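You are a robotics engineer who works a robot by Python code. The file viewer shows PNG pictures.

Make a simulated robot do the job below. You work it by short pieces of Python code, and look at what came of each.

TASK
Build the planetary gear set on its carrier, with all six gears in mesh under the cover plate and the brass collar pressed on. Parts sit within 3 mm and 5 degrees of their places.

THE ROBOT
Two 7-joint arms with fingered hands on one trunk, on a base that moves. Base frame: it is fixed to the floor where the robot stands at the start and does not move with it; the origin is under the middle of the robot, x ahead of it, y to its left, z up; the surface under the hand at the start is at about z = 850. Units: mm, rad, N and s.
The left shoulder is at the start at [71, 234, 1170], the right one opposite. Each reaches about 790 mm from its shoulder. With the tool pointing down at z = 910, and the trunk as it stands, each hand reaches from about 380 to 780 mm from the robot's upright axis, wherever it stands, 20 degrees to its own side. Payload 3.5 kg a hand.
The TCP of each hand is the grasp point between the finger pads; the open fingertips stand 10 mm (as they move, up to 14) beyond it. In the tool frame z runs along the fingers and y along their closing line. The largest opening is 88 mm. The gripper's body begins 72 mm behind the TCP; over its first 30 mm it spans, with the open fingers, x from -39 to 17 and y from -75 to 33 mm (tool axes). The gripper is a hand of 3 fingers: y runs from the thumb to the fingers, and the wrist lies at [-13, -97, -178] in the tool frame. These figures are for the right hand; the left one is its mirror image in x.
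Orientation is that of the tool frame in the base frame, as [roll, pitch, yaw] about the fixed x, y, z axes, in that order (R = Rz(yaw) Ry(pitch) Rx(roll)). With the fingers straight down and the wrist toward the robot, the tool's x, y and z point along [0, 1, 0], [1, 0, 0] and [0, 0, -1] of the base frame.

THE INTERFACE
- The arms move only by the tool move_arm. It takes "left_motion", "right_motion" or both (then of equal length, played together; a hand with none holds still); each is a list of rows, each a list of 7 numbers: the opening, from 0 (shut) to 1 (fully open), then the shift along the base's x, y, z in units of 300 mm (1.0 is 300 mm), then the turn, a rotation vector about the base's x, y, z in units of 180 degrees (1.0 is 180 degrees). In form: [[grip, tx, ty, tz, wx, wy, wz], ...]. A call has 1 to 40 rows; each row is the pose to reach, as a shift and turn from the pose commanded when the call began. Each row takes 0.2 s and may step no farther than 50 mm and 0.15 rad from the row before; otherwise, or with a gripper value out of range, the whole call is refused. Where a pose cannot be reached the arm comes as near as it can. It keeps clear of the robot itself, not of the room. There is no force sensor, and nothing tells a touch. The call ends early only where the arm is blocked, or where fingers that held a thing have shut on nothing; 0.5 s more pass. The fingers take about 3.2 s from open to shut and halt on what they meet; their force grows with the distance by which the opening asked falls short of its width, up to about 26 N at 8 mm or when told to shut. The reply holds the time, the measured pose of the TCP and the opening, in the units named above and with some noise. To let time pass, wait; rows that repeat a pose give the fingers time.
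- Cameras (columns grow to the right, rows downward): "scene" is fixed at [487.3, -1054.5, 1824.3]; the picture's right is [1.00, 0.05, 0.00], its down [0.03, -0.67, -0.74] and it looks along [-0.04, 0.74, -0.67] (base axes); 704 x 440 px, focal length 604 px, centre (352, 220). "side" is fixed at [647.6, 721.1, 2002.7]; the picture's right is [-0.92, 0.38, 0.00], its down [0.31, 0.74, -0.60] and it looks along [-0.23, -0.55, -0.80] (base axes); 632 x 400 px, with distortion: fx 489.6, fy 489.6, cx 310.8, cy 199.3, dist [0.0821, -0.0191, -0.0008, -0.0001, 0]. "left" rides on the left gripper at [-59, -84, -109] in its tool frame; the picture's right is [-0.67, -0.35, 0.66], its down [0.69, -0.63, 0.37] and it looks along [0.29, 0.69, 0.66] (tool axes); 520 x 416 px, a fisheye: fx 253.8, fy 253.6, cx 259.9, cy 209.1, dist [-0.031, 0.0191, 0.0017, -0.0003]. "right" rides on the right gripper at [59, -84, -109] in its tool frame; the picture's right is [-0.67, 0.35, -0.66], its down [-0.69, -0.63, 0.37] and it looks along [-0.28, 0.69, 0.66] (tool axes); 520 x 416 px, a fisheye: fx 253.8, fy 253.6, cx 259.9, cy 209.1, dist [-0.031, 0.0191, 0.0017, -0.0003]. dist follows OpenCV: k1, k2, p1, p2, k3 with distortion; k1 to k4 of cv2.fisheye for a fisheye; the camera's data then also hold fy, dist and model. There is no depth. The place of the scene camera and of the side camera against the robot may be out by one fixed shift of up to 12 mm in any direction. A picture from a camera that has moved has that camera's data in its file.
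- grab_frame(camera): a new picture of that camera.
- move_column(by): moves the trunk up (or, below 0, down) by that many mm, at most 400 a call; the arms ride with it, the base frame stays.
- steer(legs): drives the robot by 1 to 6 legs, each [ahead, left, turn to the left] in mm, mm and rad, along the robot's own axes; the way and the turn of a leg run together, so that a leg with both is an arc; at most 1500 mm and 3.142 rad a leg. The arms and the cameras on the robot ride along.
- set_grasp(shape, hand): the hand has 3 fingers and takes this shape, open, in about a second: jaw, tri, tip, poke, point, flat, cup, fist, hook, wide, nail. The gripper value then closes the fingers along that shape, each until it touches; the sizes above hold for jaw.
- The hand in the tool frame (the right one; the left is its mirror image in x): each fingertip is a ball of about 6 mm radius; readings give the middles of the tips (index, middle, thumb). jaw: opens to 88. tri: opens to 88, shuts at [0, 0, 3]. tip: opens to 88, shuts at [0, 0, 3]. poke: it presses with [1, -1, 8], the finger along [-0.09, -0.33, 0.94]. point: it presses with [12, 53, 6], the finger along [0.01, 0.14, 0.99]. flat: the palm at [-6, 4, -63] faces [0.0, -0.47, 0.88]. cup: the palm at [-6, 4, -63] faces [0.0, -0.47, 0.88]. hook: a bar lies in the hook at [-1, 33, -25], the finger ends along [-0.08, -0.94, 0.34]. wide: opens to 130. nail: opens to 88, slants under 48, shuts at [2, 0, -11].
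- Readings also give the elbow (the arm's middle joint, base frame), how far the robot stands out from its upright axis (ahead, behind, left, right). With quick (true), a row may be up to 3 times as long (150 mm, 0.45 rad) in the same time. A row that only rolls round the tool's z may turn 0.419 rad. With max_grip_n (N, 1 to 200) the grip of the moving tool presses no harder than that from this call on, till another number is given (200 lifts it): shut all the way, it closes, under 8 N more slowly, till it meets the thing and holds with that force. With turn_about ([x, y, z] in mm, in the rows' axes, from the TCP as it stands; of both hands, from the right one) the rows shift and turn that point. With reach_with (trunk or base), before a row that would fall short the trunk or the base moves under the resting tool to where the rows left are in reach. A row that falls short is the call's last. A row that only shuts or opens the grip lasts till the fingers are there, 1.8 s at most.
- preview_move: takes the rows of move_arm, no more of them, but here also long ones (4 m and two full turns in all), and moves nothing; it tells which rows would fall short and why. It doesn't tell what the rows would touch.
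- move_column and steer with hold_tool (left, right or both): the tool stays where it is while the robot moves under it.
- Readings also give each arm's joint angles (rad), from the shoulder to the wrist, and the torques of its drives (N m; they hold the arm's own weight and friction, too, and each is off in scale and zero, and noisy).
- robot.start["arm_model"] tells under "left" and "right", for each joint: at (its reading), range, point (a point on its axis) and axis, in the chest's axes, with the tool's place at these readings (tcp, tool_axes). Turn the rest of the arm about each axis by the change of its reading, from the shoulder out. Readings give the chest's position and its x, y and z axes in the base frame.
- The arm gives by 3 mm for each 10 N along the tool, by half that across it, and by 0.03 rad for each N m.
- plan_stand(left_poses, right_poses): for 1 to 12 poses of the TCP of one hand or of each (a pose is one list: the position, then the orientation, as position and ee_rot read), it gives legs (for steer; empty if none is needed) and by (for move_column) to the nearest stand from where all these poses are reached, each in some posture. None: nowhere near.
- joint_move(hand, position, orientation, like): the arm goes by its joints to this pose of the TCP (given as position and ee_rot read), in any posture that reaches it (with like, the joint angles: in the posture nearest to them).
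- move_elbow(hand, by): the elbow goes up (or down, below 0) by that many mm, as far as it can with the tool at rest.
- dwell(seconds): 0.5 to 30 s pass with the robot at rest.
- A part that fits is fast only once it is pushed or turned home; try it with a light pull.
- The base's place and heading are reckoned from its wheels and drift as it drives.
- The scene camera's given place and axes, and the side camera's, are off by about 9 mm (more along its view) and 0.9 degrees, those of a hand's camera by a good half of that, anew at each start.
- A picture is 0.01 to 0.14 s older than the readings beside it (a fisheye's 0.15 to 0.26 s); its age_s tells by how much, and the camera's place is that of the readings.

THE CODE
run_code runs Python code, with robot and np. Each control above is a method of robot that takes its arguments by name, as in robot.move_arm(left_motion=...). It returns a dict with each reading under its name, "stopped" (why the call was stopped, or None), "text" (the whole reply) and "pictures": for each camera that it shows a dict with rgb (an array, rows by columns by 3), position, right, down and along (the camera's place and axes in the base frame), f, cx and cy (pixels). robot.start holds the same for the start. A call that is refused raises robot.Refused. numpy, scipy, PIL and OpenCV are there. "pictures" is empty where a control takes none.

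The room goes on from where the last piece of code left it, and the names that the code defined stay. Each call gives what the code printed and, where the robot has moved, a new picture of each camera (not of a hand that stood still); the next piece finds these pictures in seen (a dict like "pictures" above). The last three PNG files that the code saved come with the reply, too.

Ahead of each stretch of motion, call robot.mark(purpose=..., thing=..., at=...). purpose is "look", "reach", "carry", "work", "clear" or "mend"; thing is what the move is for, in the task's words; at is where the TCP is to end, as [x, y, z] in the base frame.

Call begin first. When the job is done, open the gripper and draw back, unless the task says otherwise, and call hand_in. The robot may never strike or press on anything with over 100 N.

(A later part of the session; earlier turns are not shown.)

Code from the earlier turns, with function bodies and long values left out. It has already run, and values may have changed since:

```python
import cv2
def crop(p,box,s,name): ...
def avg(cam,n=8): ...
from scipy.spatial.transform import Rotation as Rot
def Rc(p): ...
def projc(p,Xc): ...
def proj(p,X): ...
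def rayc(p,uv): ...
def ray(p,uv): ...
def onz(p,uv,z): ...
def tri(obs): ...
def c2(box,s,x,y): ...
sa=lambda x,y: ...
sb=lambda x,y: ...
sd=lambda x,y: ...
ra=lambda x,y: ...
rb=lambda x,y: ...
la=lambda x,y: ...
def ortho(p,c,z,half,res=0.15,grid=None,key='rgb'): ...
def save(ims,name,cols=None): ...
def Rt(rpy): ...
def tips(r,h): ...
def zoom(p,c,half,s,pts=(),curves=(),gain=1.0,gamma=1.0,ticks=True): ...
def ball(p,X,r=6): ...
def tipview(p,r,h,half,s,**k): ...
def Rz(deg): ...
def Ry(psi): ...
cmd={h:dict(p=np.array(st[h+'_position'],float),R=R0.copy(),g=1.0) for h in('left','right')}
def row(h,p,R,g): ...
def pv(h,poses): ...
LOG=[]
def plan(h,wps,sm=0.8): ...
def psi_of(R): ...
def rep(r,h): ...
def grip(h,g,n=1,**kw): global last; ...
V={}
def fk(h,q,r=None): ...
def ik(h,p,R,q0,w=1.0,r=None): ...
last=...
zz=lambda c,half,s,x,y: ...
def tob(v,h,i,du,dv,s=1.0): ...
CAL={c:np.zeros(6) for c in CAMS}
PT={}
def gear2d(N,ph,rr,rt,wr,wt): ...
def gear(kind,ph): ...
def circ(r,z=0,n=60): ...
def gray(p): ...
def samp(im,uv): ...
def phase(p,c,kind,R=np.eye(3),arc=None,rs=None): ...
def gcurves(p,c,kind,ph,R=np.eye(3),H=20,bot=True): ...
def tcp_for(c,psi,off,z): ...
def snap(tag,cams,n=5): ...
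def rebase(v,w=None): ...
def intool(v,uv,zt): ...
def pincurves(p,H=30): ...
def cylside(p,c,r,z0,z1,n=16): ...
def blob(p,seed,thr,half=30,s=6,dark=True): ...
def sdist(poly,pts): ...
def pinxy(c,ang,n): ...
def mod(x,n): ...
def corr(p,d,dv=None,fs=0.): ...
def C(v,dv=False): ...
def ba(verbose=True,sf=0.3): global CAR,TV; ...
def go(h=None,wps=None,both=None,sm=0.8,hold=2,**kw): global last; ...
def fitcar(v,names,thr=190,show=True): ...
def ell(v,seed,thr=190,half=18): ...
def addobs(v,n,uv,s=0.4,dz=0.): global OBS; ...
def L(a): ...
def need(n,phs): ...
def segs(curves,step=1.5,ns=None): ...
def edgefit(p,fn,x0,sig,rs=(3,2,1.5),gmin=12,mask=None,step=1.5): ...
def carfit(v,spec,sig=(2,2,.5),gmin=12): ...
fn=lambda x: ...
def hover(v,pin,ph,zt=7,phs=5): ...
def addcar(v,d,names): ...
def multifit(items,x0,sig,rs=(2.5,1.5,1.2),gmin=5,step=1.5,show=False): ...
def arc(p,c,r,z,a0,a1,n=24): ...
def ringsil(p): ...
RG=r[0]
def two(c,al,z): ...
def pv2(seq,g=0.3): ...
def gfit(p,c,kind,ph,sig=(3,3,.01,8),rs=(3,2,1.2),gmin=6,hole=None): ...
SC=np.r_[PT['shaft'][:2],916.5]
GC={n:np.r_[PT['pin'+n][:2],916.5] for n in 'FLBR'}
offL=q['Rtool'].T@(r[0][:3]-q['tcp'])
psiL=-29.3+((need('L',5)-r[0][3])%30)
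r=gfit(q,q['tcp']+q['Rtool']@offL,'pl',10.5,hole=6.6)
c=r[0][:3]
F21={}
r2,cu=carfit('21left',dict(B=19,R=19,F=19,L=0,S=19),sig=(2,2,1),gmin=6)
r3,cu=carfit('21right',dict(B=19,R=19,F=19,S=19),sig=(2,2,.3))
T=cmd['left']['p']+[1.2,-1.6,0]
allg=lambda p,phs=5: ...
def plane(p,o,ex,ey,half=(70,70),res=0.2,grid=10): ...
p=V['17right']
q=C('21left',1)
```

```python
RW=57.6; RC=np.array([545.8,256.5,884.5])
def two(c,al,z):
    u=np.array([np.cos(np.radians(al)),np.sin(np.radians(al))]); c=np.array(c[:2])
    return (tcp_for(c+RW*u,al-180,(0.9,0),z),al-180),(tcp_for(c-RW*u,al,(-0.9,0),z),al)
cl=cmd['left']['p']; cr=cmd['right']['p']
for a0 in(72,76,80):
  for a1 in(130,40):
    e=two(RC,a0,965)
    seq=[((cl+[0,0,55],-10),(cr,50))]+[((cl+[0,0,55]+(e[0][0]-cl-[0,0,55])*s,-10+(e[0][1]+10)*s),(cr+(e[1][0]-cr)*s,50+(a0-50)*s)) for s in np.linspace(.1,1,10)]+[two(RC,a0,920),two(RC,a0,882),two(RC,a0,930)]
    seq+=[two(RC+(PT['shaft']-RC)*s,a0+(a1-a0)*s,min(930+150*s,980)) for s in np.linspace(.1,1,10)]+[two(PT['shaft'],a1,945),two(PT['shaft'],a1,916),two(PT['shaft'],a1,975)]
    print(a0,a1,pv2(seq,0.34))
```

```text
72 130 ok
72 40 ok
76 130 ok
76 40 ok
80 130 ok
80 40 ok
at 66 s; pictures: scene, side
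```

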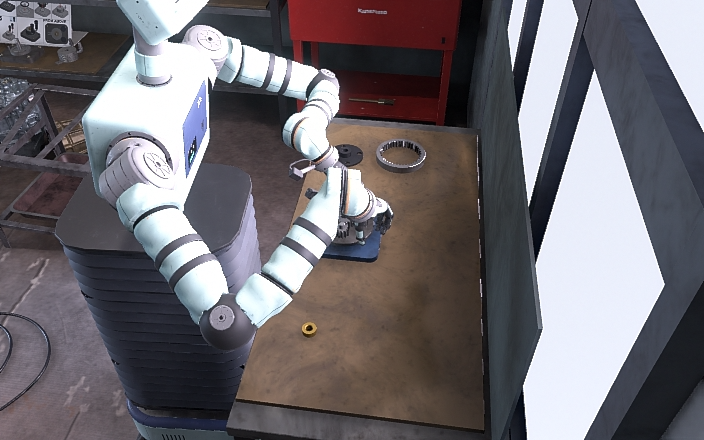

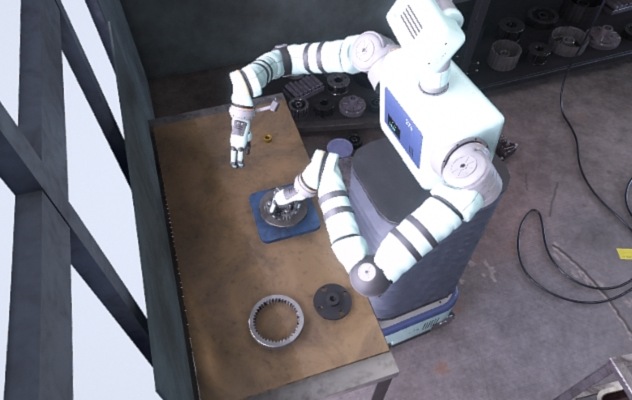

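```python
A0_=78.
robot.mark(purpose='clear',thing='planet gear',at=L(cl+[0,0,55]))
grip('left',0.48)
(l,la_),(rr,ra_)=two(RC,A0_,915)
robot.mark(purpose='reach',thing='ring gear',at=L(np.r_[l[:2],881]))
go(both={'left':[(cl+[0,0,30],None,None,16),(cl+[4,10,56],None,None,24),(l+[0,0,35],la_,0.36,30),(l,la_,0.36,12)],
         'right':[(cr+[8,25,0],53,None,6),(rr+[0,-12,40],ra_,0.36,26),(rr,ra_,0.36,14)]})
snap('23',['left','right','scene','side'])
def rcurves(p,c,ph,R=np.eye(3)): return [proj(p,c+gear('ring',ph)@R.T),proj(p,c+circ(63.5,n=90)@R.T)]
q=C('23left'); p=C('23right')
save([zoom(q,(270,220),110,5,curves=rcurves(q,RC,-3.4),gamma=.8)],'a.png'); save([zoom(p,(250,210),110,5,curves=rcurves(p,RC,-3.4),gamma=1.6)],'b.png')
```

```text
left t 67.9 stopped None pos [421.9  -4.1 911.5] err [0.39 0.72 1.5 ] psi -9.90 roterr deg [ 0.22 -0.07 -0.12] w 41.9
   tips [[-4.7, 26.7, 3.0], [9.6, 26.4, 3.4], [0.2, -27.9, 3.4]] q [1.169, 0.525, -1.114, 2.11, 1.288, -2.135, 2.138] tq [9.08, 3.2, 5.18, 0.1, -0.25, -0.36, 0.01] chest [13.0, -0.8, 1158.1] base [-2.2, 1.1, -0.002]
left t 73.5 stopped None pos [558.5 313.3 916.3] err [1.6  0.27 1.3 ] psi -102.20 roterr deg [ 0.08 -0.08 -0.2 ] w 31.7
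   tips [[-5.2, 21.7, 2.6], [9.0, 22.3, 3.5], [0.1, -22.9, 3.1]] q [1.066, 0.862, -0.511, 0.951, 2.447, -2.157, -0.82] tq [10.56, 10.4, 4.45, 0.91, 0.29, -0.02, 0.06] chest [13.2, 1.4, 1157.3] base [-2.2, 1.1, -0.002]
right t 73.5 stopped None pos [534.5 199.5 914. ] err [ 1.56 -0.85 -1.  ] psi 77.82 roterr deg [ 0.06  0.1  -0.18] w 33.0
   tips [[4.5, 22.2, 4.1], [-9.8, 22.0, 3.6], [-0.2, -23.5, 1.7]] q [1.477, -0.035, -0.897, 0.763, 1.63, -1.227, -0.106] tq [14.56, 1.32, 4.49, 2.28, 0.26, 0.32, 0.02] chest [13.2, 1.4, 1157.3] base [-2.2, 1.1, -0.002]
23left cam-implied tcp - cmd [0.94 0.75 2.89]
23right cam-implied tcp - cmd [ 1.28 -0.76 -1.24]
at 73 s; pictures: scene, right, left, side, a.png, b.png
```

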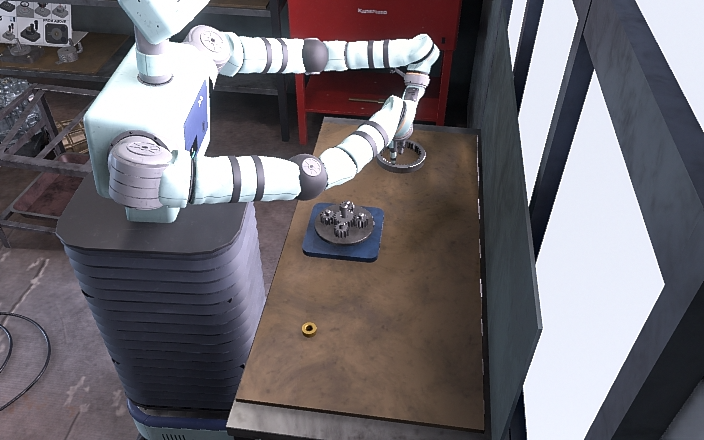

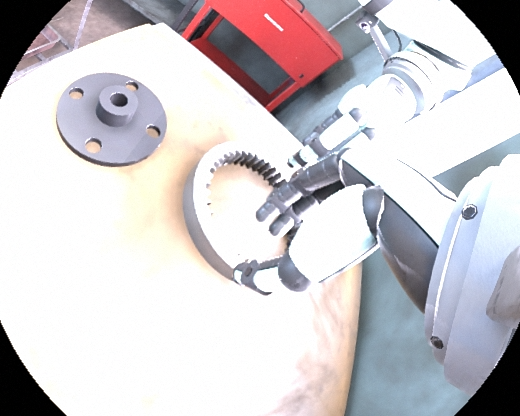

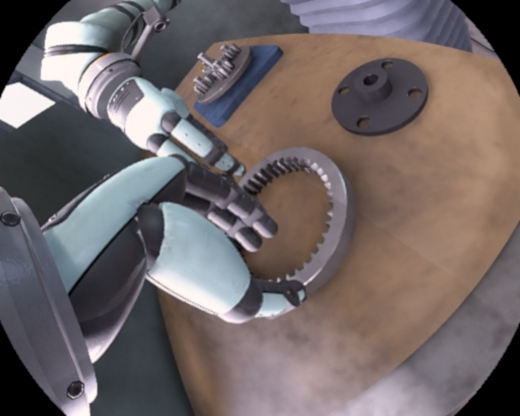

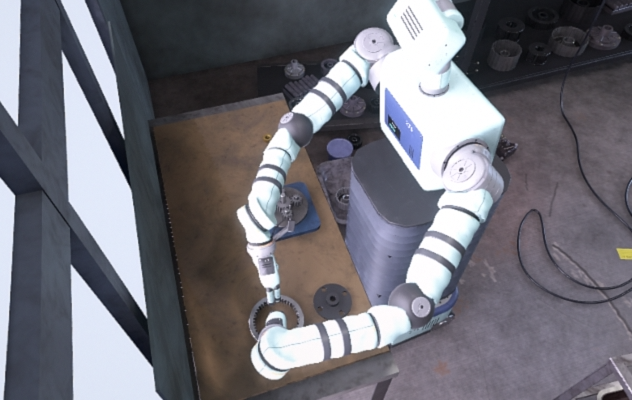

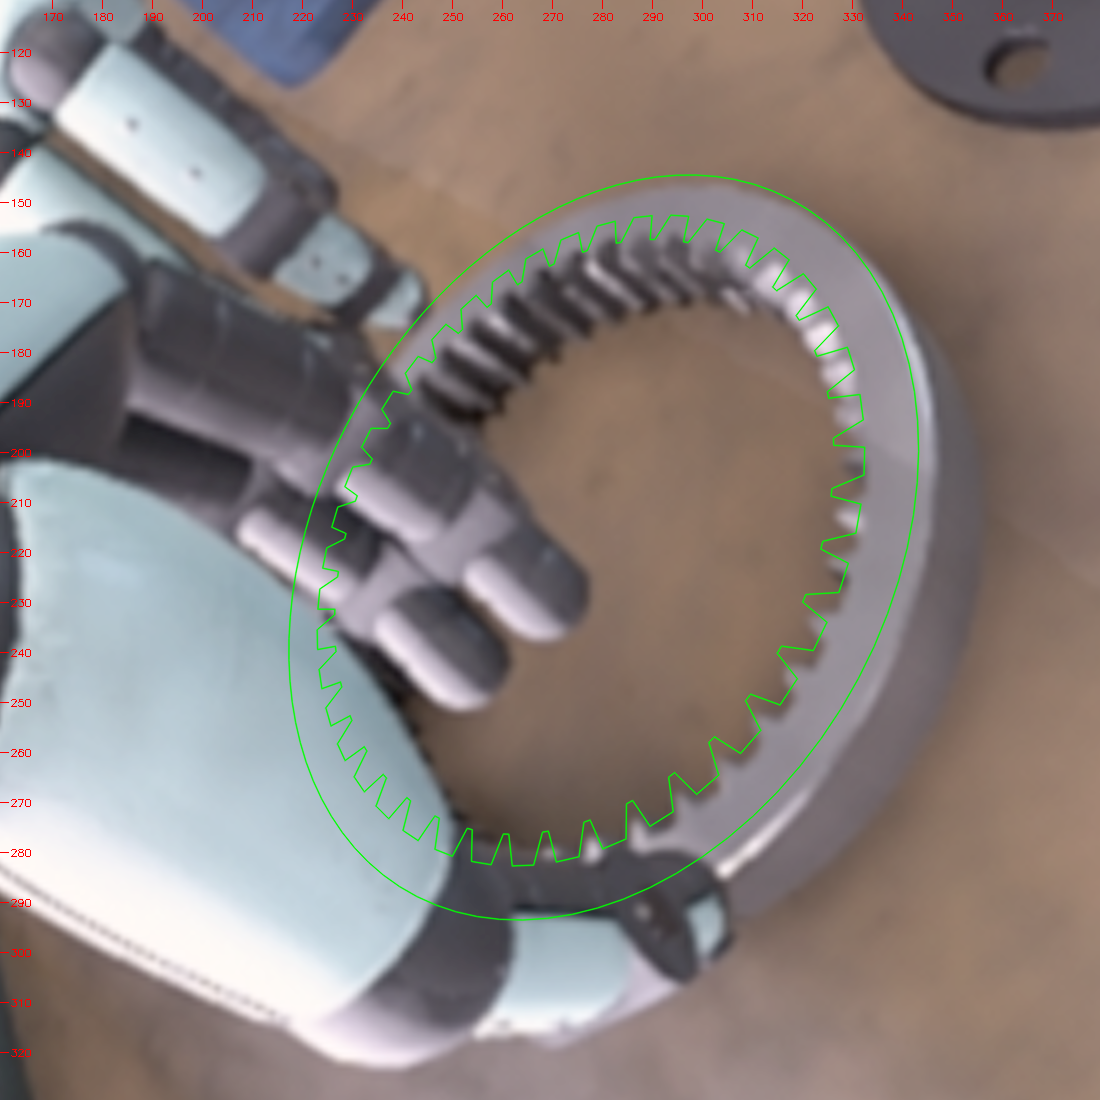

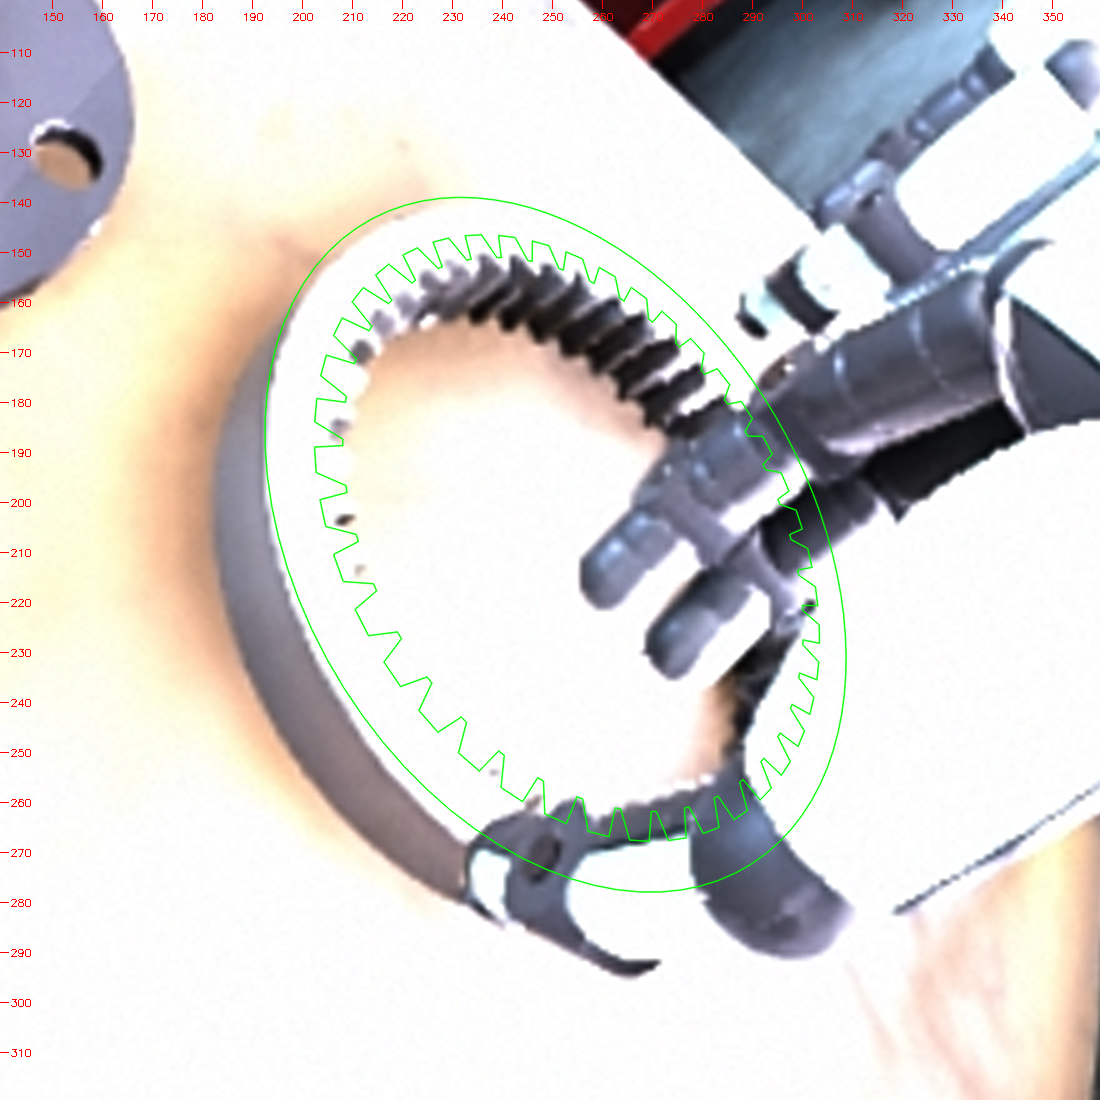

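```python
def sect(P_,a0,a1):
    a=(np.degrees(np.arctan2(P_[:-1,1],P_[:-1,0]))-a0)%360; k=np.where(a<=(a1-a0))[0]; k=k[np.argsort(a[k],kind='stable')]; return P_[k]
def teeth(ph0,a0,a1):
    g=gear('ring',ph0)[:-1].reshape(-1,4,3); a=(ph0+np.arange(42)*360/42-a0)%360; k=np.where(a<=a1-a0)[0]; return g[k[np.argsort(a[k])]].reshape(-1,3)
def carc(r,z,a0,a1,n=20): t=np.radians(np.linspace(a0,a1,n)); return np.c_[r*np.cos(t),r*np.sin(t),np.full(n,z)]
TH=teeth(-3.4,85,300)
fl=lambda x:[proj(q,x[:3]+TH@Rz(x[3]+3.4).T),proj(q,x[:3]+carc(x[4],-1,200,300)),proj(q,x[:3]+carc(x[4],-x[5],90,195))]
fr=lambda x:[proj(p,x[:3]+teeth(-3.4,25,150)@Rz(x[3]+3.4).T),proj(p,x[:3]+carc(x[4],-1,165,255)),proj(p,x[:3]+carc(x[4],-x[5],165,260))]
for nm,it in(('L',[(q,fl)]),('R',[(p,fr)]),('both',[(q,fl),(p,fr)])):
    r=multifit(it,[545.8,256.5,882,-3.4,64,18],[3,3,3,2,1,2],rs=(2.5,2,1.5,1.2)); print(nm,r)
RG2=r[0]
def covm(p,x,R=np.eye(3),holes=range(4)):
    c=x[:3]; M=R@Rz(x[3]); cu=[proj(p,c+(circ(x[5],n=16)+37.5*np.array([np.cos(k*np.pi/2),np.sin(k*np.pi/2),0]))@M.T) for k in holes]
    d=p['position']-c; a=np.degrees(np.arctan2(d[1],d[0]))
    return cu+[proj(p,c+carc(x[4],-.5,a+90,a+270)@R.T),proj(p,c+carc(x[4],-x[8],a-80,a+80)@R.T),proj(p,c+circ(x[6],x[7],24)@R.T),proj(p,c+carc(x[6],0,a-75,a+75,10)@R.T),proj(p,c+circ(6.8,x[7]-1,16)@R.T)]
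for nm,it in(('L',[q]),('R',[p]),('both',[q,p])):
    r=multifit([(k,(lambda k:lambda x:covm(k,x))(k)) for k in it],[400.3,259,868,11.5,47.5,6,15,16,4],[3,3,3,3,1,1,1,2,1],rs=(3,2,1.5,1.2),gmin=3); print(nm,r)
CV=r[0]
save([zoom(q,(290,220),80,4,curves=fl(RG2),gamma=.8),zoom(p,(245,210),80,4,curves=fr(RG2),gamma=1.6),zoom(q,(380,97),64,5,curves=covm(q,CV),gamma=.7),zoom(p,(112,120),64,5,curves=covm(p,CV),gamma=1.3)],'a.png',2)
print(V['23left']['tcp']-cmd['left']['p'],V['23right']['tcp']-cmd['right']['p'])
```

```text
L (array([547.55, 256.72, 881.94,  -3.58,  65.38,   1.14]), 0.27, [389])
R (array([544.69, 250.14, 889.01,  -0.79,  61.83,  18.18]), 0.15, [217])
both (array([547.64, 256.52, 882.09,  -3.67,  63.82,  19.05]), 0.47, [305, 238])
L (array([400.97, 259.57, 868.2 ,  11.55,  48.17,   6.05,  16.11,  14.43,   5.06]), 0.1, [342])
R (array([402.73, 257.66, 869.67,  11.71,  47.93,   6.28,  16.02,  14.21,   5.16]), 0.18, [436])
both (array([401.77, 259.14, 868.02,  11.86,  48.45,   6.17,  16.17,  14.44,   4.94]), 0.33, [345, 436])
[0.63 0.25 1.05] [ 0.71 -0.41 -0.56]
at 73 s; pictures: a.png
```

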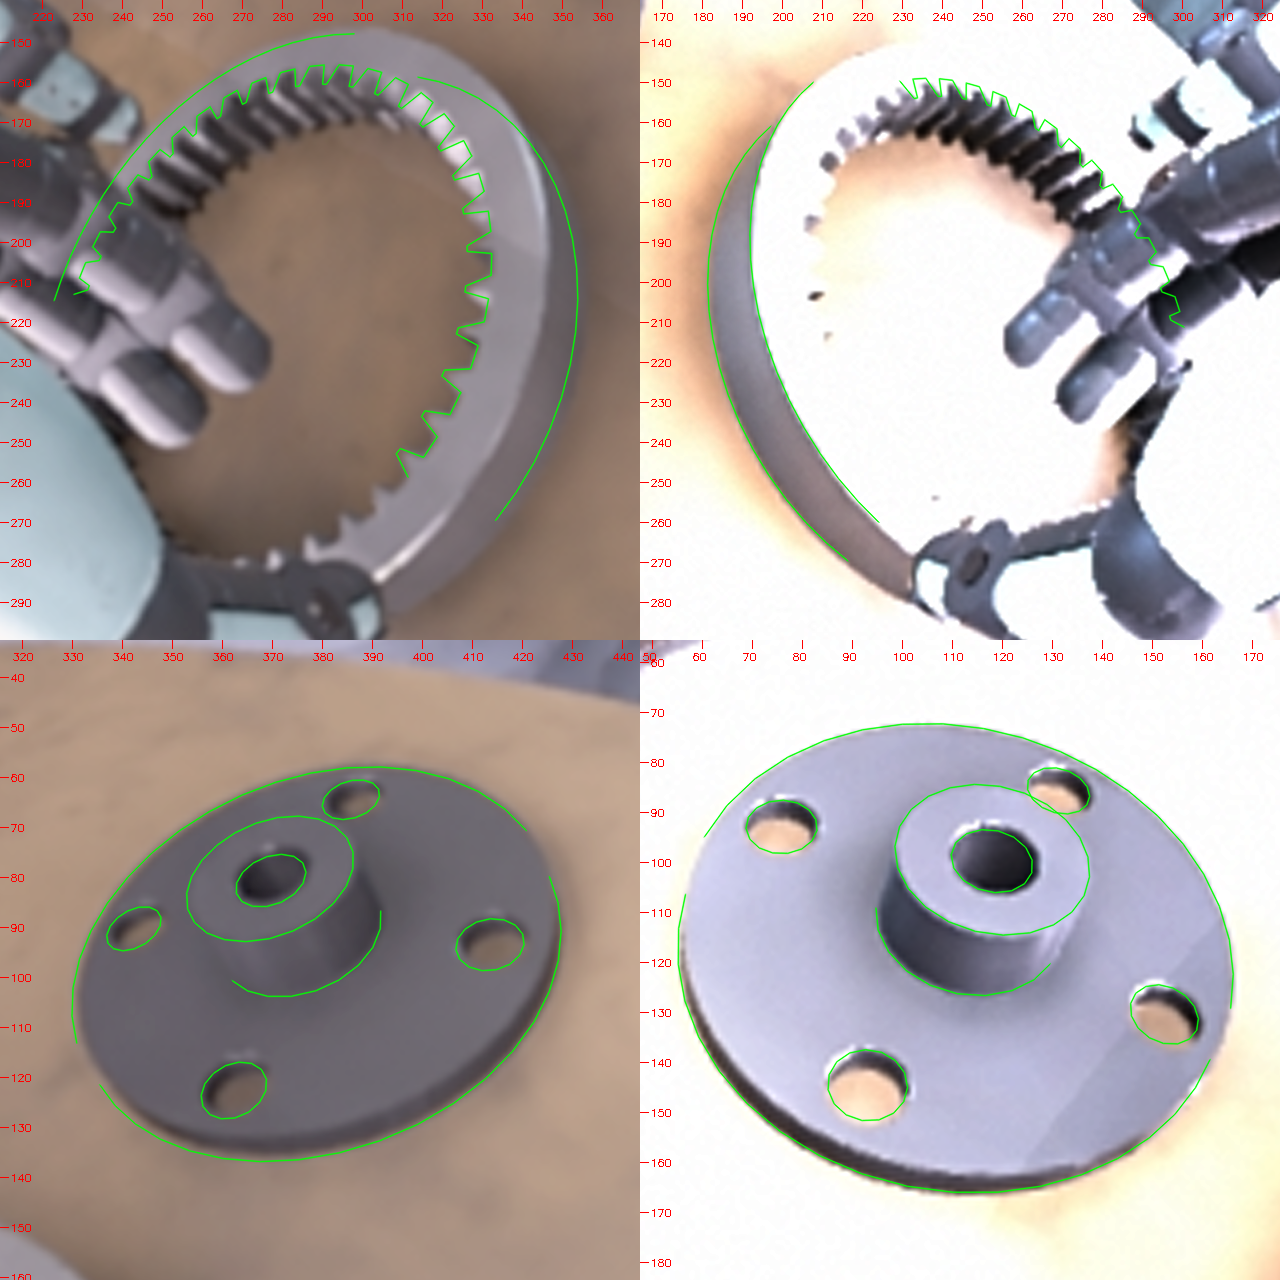

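```python
(l,_),_=two((546.9,256.3),A0_,878); _,(rr,_)=two((546.9,255.9),A0_,879.3)
go(both={'left':[(l+[0,0,18],None,0.34,14),(l,None,0.32,10)],'right':[(rr+[0,0,18],None,0.34,14),(rr,None,0.32,10)]})
snap('24',['left','right','scene','side'])
def ringfit(tag,c0,ph0,al,tilt=False,sig=(3,3,3,2),show=True):
    q=C(tag+'left'); p=C(tag+'right'); d=al-78
    TLt=teeth(ph0,100+d,270+d); TRt=teeth(ph0,50+d,150+d)
    Rr=lambda x:Rot.from_rotvec(np.radians([x[4],x[5],0])).as_matrix()
    fl=lambda x:[proj(q,x[:3]+TLt@(Rr(x)@Rz(x[3]-ph0)).T),proj(q,x[:3]+carc(64,-1,195+d,270+d)@Rr(x).T),proj(q,x[:3]+carc(64,-19,100+d,180+d)@Rr(x).T)]
    fr=lambda x:[proj(p,x[:3]+TRt@(Rr(x)@Rz(x[3]-ph0)).T),proj(p,x[:3]+carc(64,-1.3,170+d,235+d)@Rr(x).T),proj(p,x[:3]+carc(64,-18.6,170+d,235+d)@Rr(x).T)]
    s=list(sig)+[3 if tilt else .001]*2; out={}
    for nm,it in(('L',[(q,fl)]),('both',[(q,fl),(p,fr)])):
        r=multifit(it,np.r_[c0,ph0,0,0],s,rs=(3,2.5,2,1.5,1.2)); out[nm]=r[0]; print(nm,r)
    if show: save([zoom(q,(275,195),100,4,curves=fl(out['L']),gamma=.8),zoom(p,(260,185),100,4,curves=fr(out['both']),gamma=1.6)],'a.png')
    return out,q,p
o,q,p=ringfit('24',RG2[:3],-3.6,78)
for k in(q,p): print(k['Rtool'].T@(o['both'][:3]-k['tcp']))
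```

```text
left t 74.9 stopped None pos [557.  312.5 879. ] err [-1.   -0.33  1.  ] psi -102.20 roterr deg [ 0.08 -0.08 -0.2 ] w 27.9
   tips [[-4.6, 20.2, 3.3], [9.0, 20.5, 3.1], [0.2, -21.1, 2.0]] q [1.028, 0.81, -0.497, 0.89, 2.358, -2.103, -0.922] tq [10.61, 10.61, 4.17, 1.28, 0.32, -0.04, 0.12] chest [13.3, 2.4, 1158.0] base [-2.2, 1.1, -0.002]
right t 74.9 stopped None pos [534.5 199.  877.7] err [ 0.46 -0.75 -1.6 ] psi 77.88 roterr deg [ 0.11  0.09 -0.12] w 26.5
   tips [[5.5, 19.9, 3.0], [-8.9, 19.6, 3.9], [-0.7, -21.0, 2.7]] q [1.491, -0.038, -1.082, 0.679, 1.765, -1.072, -0.216] tq [14.2, 1.66, 4.45, 1.79, 0.24, 0.23, 0.04] chest [13.3, 2.4, 1158.0] base [-2.2, 1.1, -0.002]
24left cam-implied tcp - cmd [0.35 0.13 3.26]
24right cam-implied tcp - cmd [-0.2  -1.29  0.65]
L (array([546.78, 258.02, 883.04,  -4.1 ,  -0.  ,   0.  ]), 0.47, [246])
both (array([546.97, 257.72, 882.76,  -3.91,  -0.  ,   0.  ]), 0.41, [247, 181])
[ 0.95 56.1  -3.68]
[-0.33 59.89 -3.68]
at 75 s; pictures: scene, right, left, side, a.png
```

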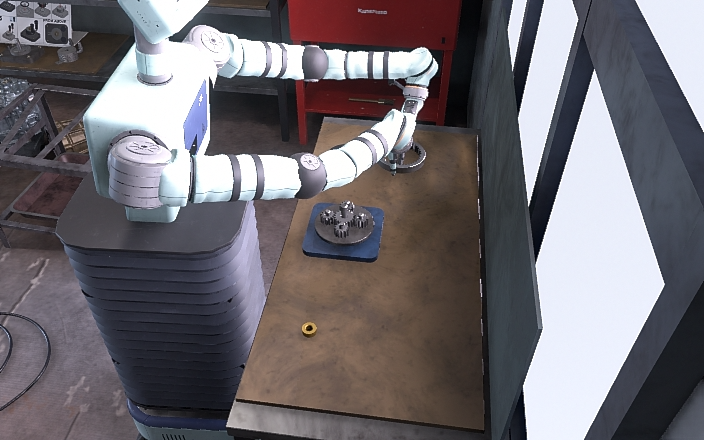

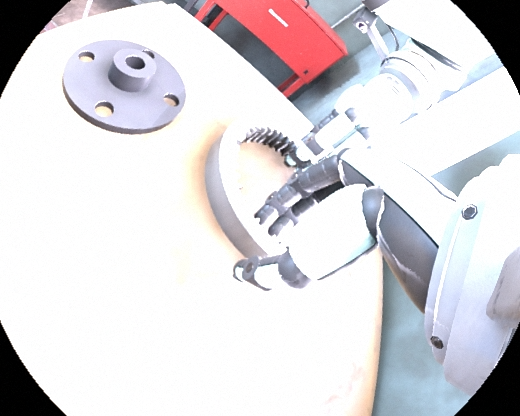

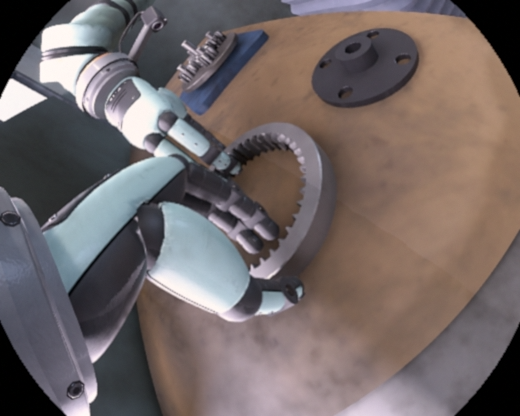

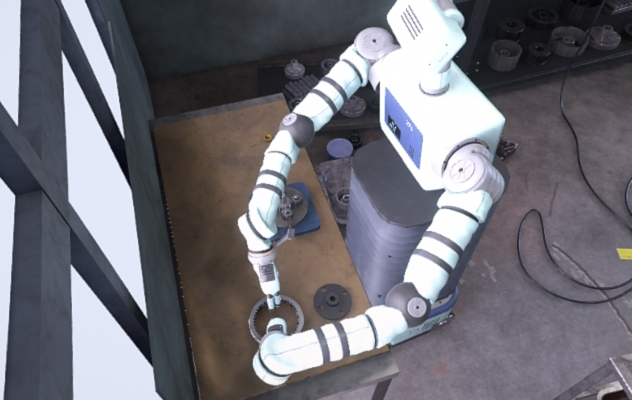

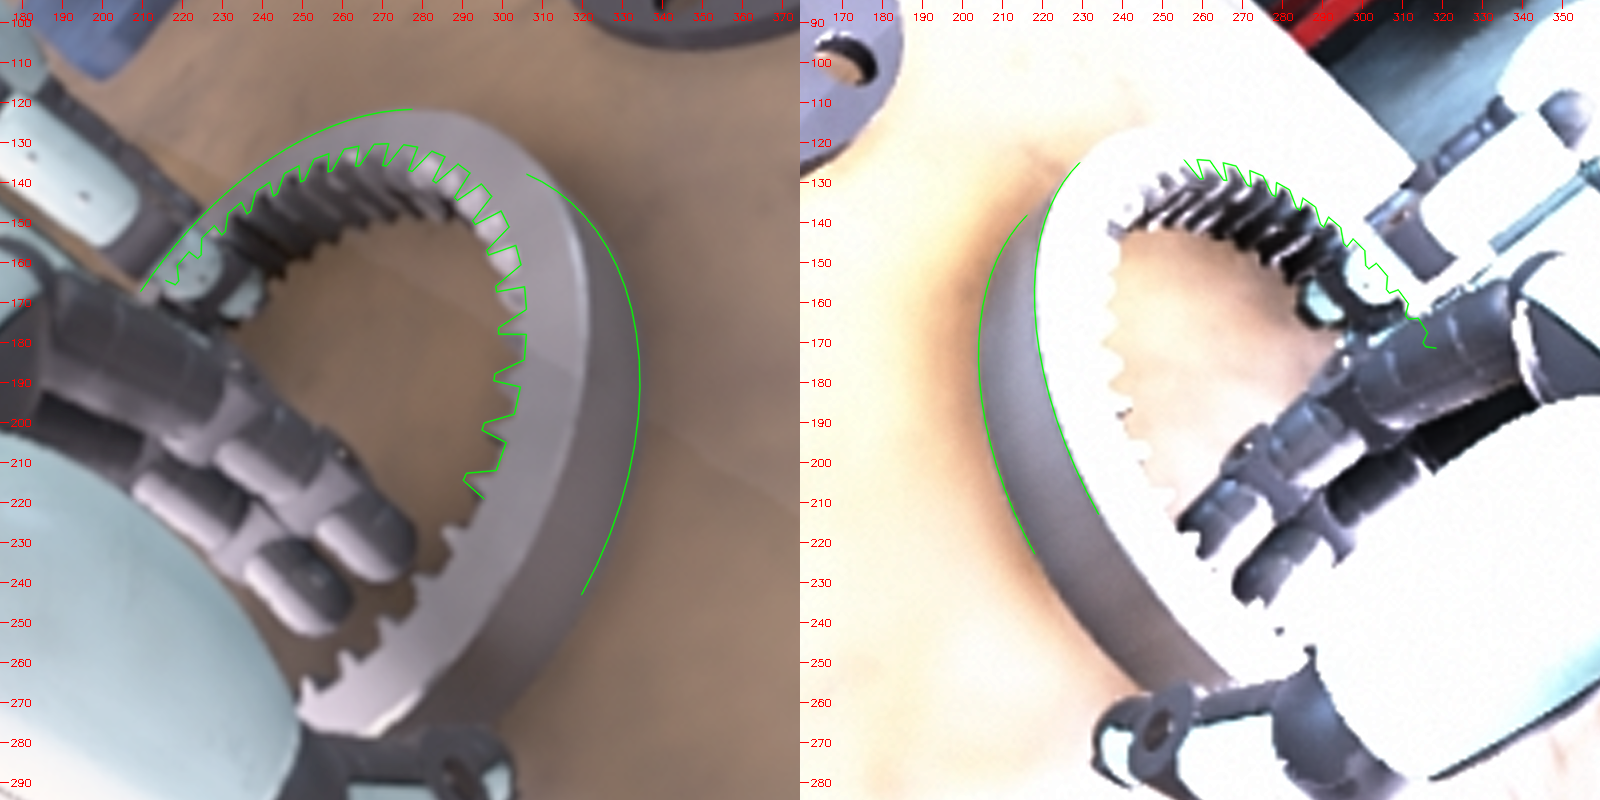

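```python
def grip2(g,**kw):
    global last
    r=robot.move_arm(left_motion=[[float(g),0,0,0,0,0,0]],right_motion=[[float(g),0,0,0,0,0,0]],**kw); last=r; LOG.append(r)
    for h in cmd: cmd[h]['g']=g; rep(r,h)
grip2(0.0,max_grip_n=16)
snap('25',['left','right','scene','side'])
o,q,p=ringfit('25',o['both'][:3]-[0,1,0],-3.8,78)
for k in(q,p): print(k['Rtool'].T@(o['both'][:3]-k['tcp']))
print([[phase(C(v),GC[n],'pl')[0] for n in 'FLBR']+[phase(C(v),SC,'sun')[0]] for v in('16scene','23scene','25scene')])
```

```text
left t 76.6 stopped None pos [557.3 312.5 878.9] err [-0.7  -0.33  0.9 ] psi -102.20 roterr deg [ 0.01 -0.06 -0.2 ] w 8.4
   tips [[-5.8, 8.2, 2.6], [8.5, 8.1, 3.3], [-0.5, -12.8, 2.1]] q [1.028, 0.81, -0.497, 0.892, 2.358, -2.101, -0.922] tq [10.98, 10.81, 4.18, 1.01, 0.36, -0.17, 0.08] chest [13.6, 2.7, 1157.9] base [-2.2, 1.1, -0.002]
right t 76.6 stopped None pos [534.5 199.4 877.7] err [ 0.46 -0.35 -1.6 ] psi 77.99 roterr deg [ 0.11  0.09 -0.01] w 8.5
   tips [[4.3, 11.9, 2.8], [-9.6, 12.6, 4.6], [-0.6, -9.2, 3.4]] q [1.491, -0.038, -1.082, 0.681, 1.765, -1.072, -0.216] tq [14.21, 3.49, 4.59, 0.96, -0.06, 0.21, -0.03] chest [13.6, 2.7, 1157.9] base [-2.2, 1.1, -0.002]
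25left cam-implied tcp - cmd [ 0.57 -0.01  3.2 ]
25right cam-implied tcp - cmd [-0.27 -0.9   0.57]
L (array([546.7 , 258.04, 883.38,  -3.94,   0.  ,   0.  ]), 0.48, [239])
both (array([547.22, 257.49, 882.91,  -3.55,  -0.  ,   0.  ]), 0.53, [242, 174])
[ 1.09 56.26 -3.84]
[-0.76 59.52 -3.85]
[[np.float64(-6.79), np.float64(-10.63), np.float64(-9.56), np.float64(-5.98), np.float64(6.07)], [np.float64(-6.42), np.float64(5.9), np.float64(-9.83), np.float64(9.59), np.float64(4.35)], [np.float64(-6.17), np.float64(7.04), np.float64(-9.83), np.float64(9.6), np.float64(4.47)]]
at 77 s; pictures: scene, right, left, side, a.png
```

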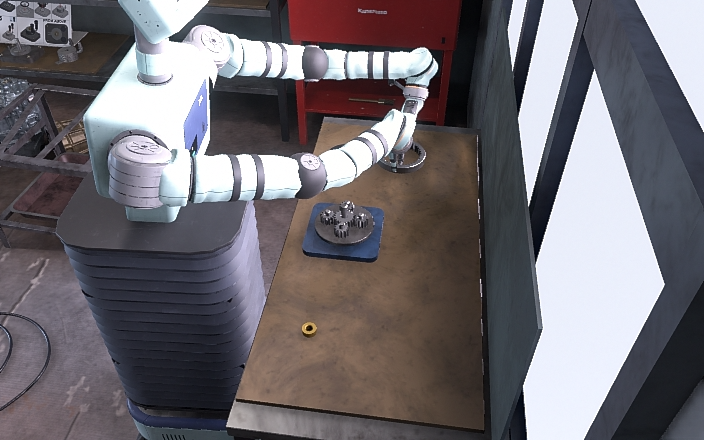

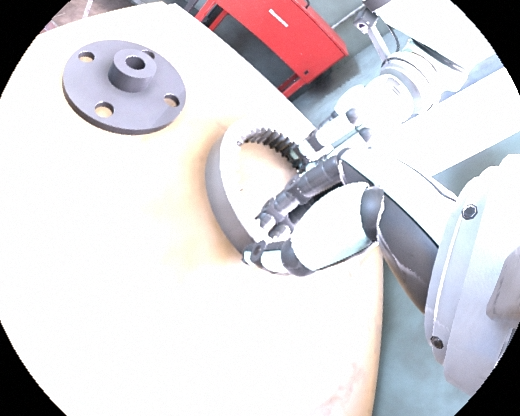

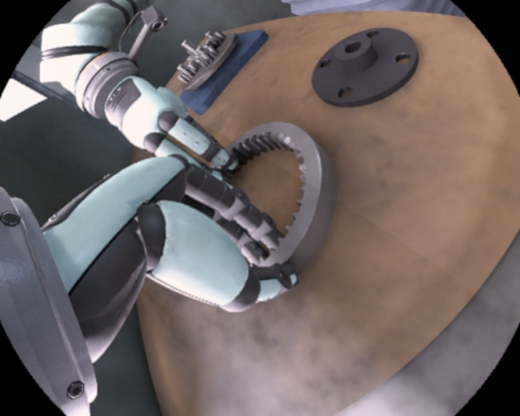

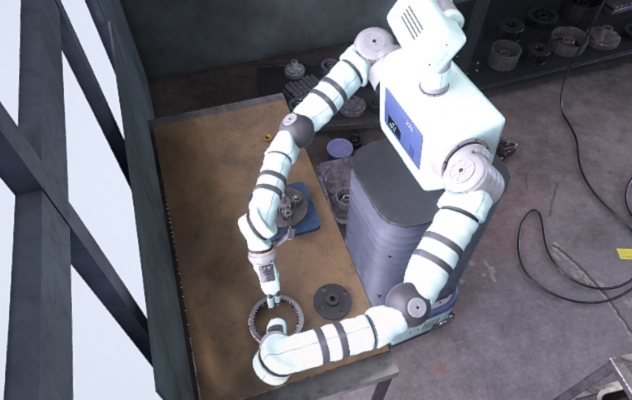

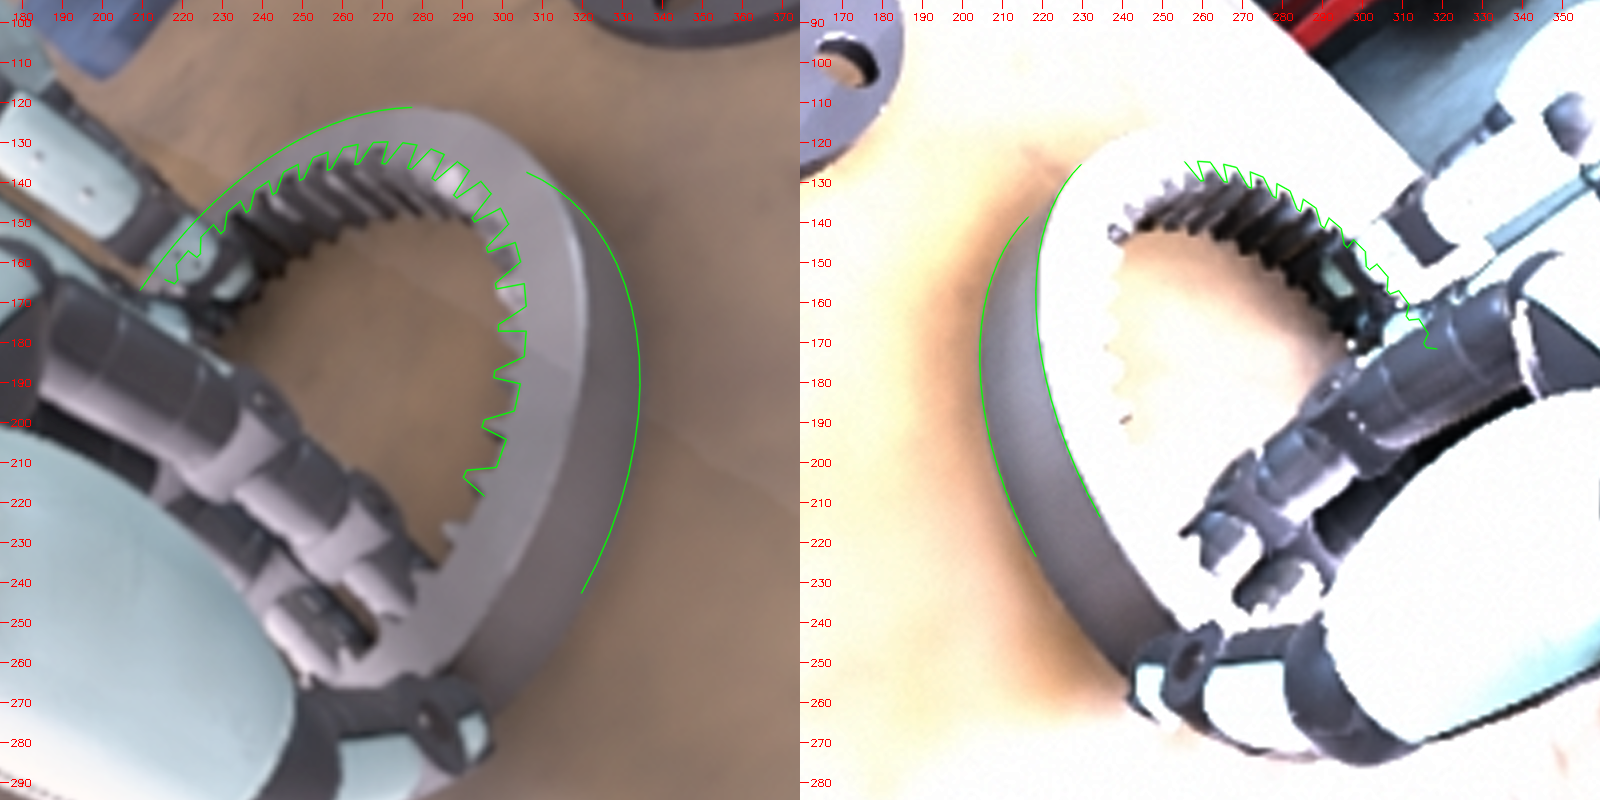

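```python
VR=dict(p=np.array([547.,257.5,882.8]),R=np.eye(3),g=0.)
def go2(wps,sm=0.8,hold=2,**kw):
    global last,VR
    cmd['v']=VR
    try: rows,end=plan('v',wps,sm)
    finally: del cmd['v']
    rows=rows+[rows[-1]]*hold; args={}; ends={}
    for h in('left','right'):
        out=[]
        for w in rows:
            Q=Rot.from_rotvec(np.array(w[4:])*np.pi).as_matrix(); p_=VR['p']+np.array(w[1:4])*300+Q@(cmd[h]['p']-VR['p']); out.append(row(h,p_,Q@cmd[h]['R'],w[0]))
        args[h+'_motion']=out; ends[h]=dict(p=p_,R=Q@cmd[h]['R'],g=w[0])
    pr=robot.preview_move(**args)
    if 'every row is in reach' not in pr: raise RuntimeError('NOT MOVED '+pr['text'])
    r=robot.move_arm(**args,**kw); last=r; LOG.append(r); cmd.update(ends); VR=end
    for h in ends: rep(r,h)
    if r['stopped']: raise RuntimeError(r['text'])
c=VR['p'].copy(); S2=PT['shaft'][:2]
robot.mark(purpose='carry',thing='ring gear',at=L(two(S2,132.5,917)[0][0]))
go2([(c+[0,0,20],Rz(0),0,9),(c+[-6,-15,65],Rz(2),0,18),(c+[-45,-105,100],Rz(20),0,25),(np.r_[S2+[6,14],984],Rz(52),0,25),(np.r_[S2,980],Rz(54.5),0,9),(np.r_[S2,944],Rz(54.5),0,10)])
snap('26',['left','right','scene','side'])
o,q,p=ringfit('26',np.r_[S2,944],-0.6,132.5,tilt=True)
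for k in(q,p): print(k['Rtool'].T@(o['both'][:3]-k['tcp']))
save([zoom(q,(285,195),100,5,curves=allg(q),gamma=.8)],'b.png')
```

```text
left t 82.5 stopped None pos [378.    2.1 940.8] err [0.14 1.02 1.6 ] psi -47.43 roterr deg [-0.02  0.06  0.07] w 8.1
   tips [[-5.8, 8.2, 2.6], [8.2, 8.5, 2.7], [-0.8, -12.4, 2.0]] q [1.087, 0.679, -0.958, 2.285, 1.337, -1.723, 1.325] tq [9.34, 3.51, 6.73, 0.87, -0.38, 0.19, 0.09] chest [13.2, -2.0, 1157.6] base [-2.2, 1.1, -0.002]
right t 82.5 stopped None pos [455.7 -84.9 941.4] err [-0.31 -0.81  0.9 ] psi 132.49 roterr deg [ 0.01 -0.07 -0.01] w 8.0
   tips [[4.3, 11.9, 2.8], [-9.4, 12.4, 4.5], [-0.6, -9.2, 3.4]] q [1.246, 0.735, -0.929, 1.508, 2.534, -1.904, -0.721] tq [15.1, 3.26, 7.29, 1.69, 1.0, 0.68, 0.08] chest [13.2, -2.0, 1157.6] base [-2.2, 1.1, -0.002]
26left cam-implied tcp - cmd [0.13 1.01 4.04]
26right cam-implied tcp - cmd [ 0.84 -0.24  0.47]
L (array([412.95, -36.36, 948.1 ,  -0.43,  -0.04,   2.3 ]), 0.42, [345])
both (array([415.84, -39.26, 942.74,   0.25,  -3.06,   2.25]), 0.39, [317, 157])
[ 0.35 55.72 -2.1 ]
[-0.75 60.47 -1.86]
at 83 s; pictures: scene, right, left, side, a.png, b.png
```

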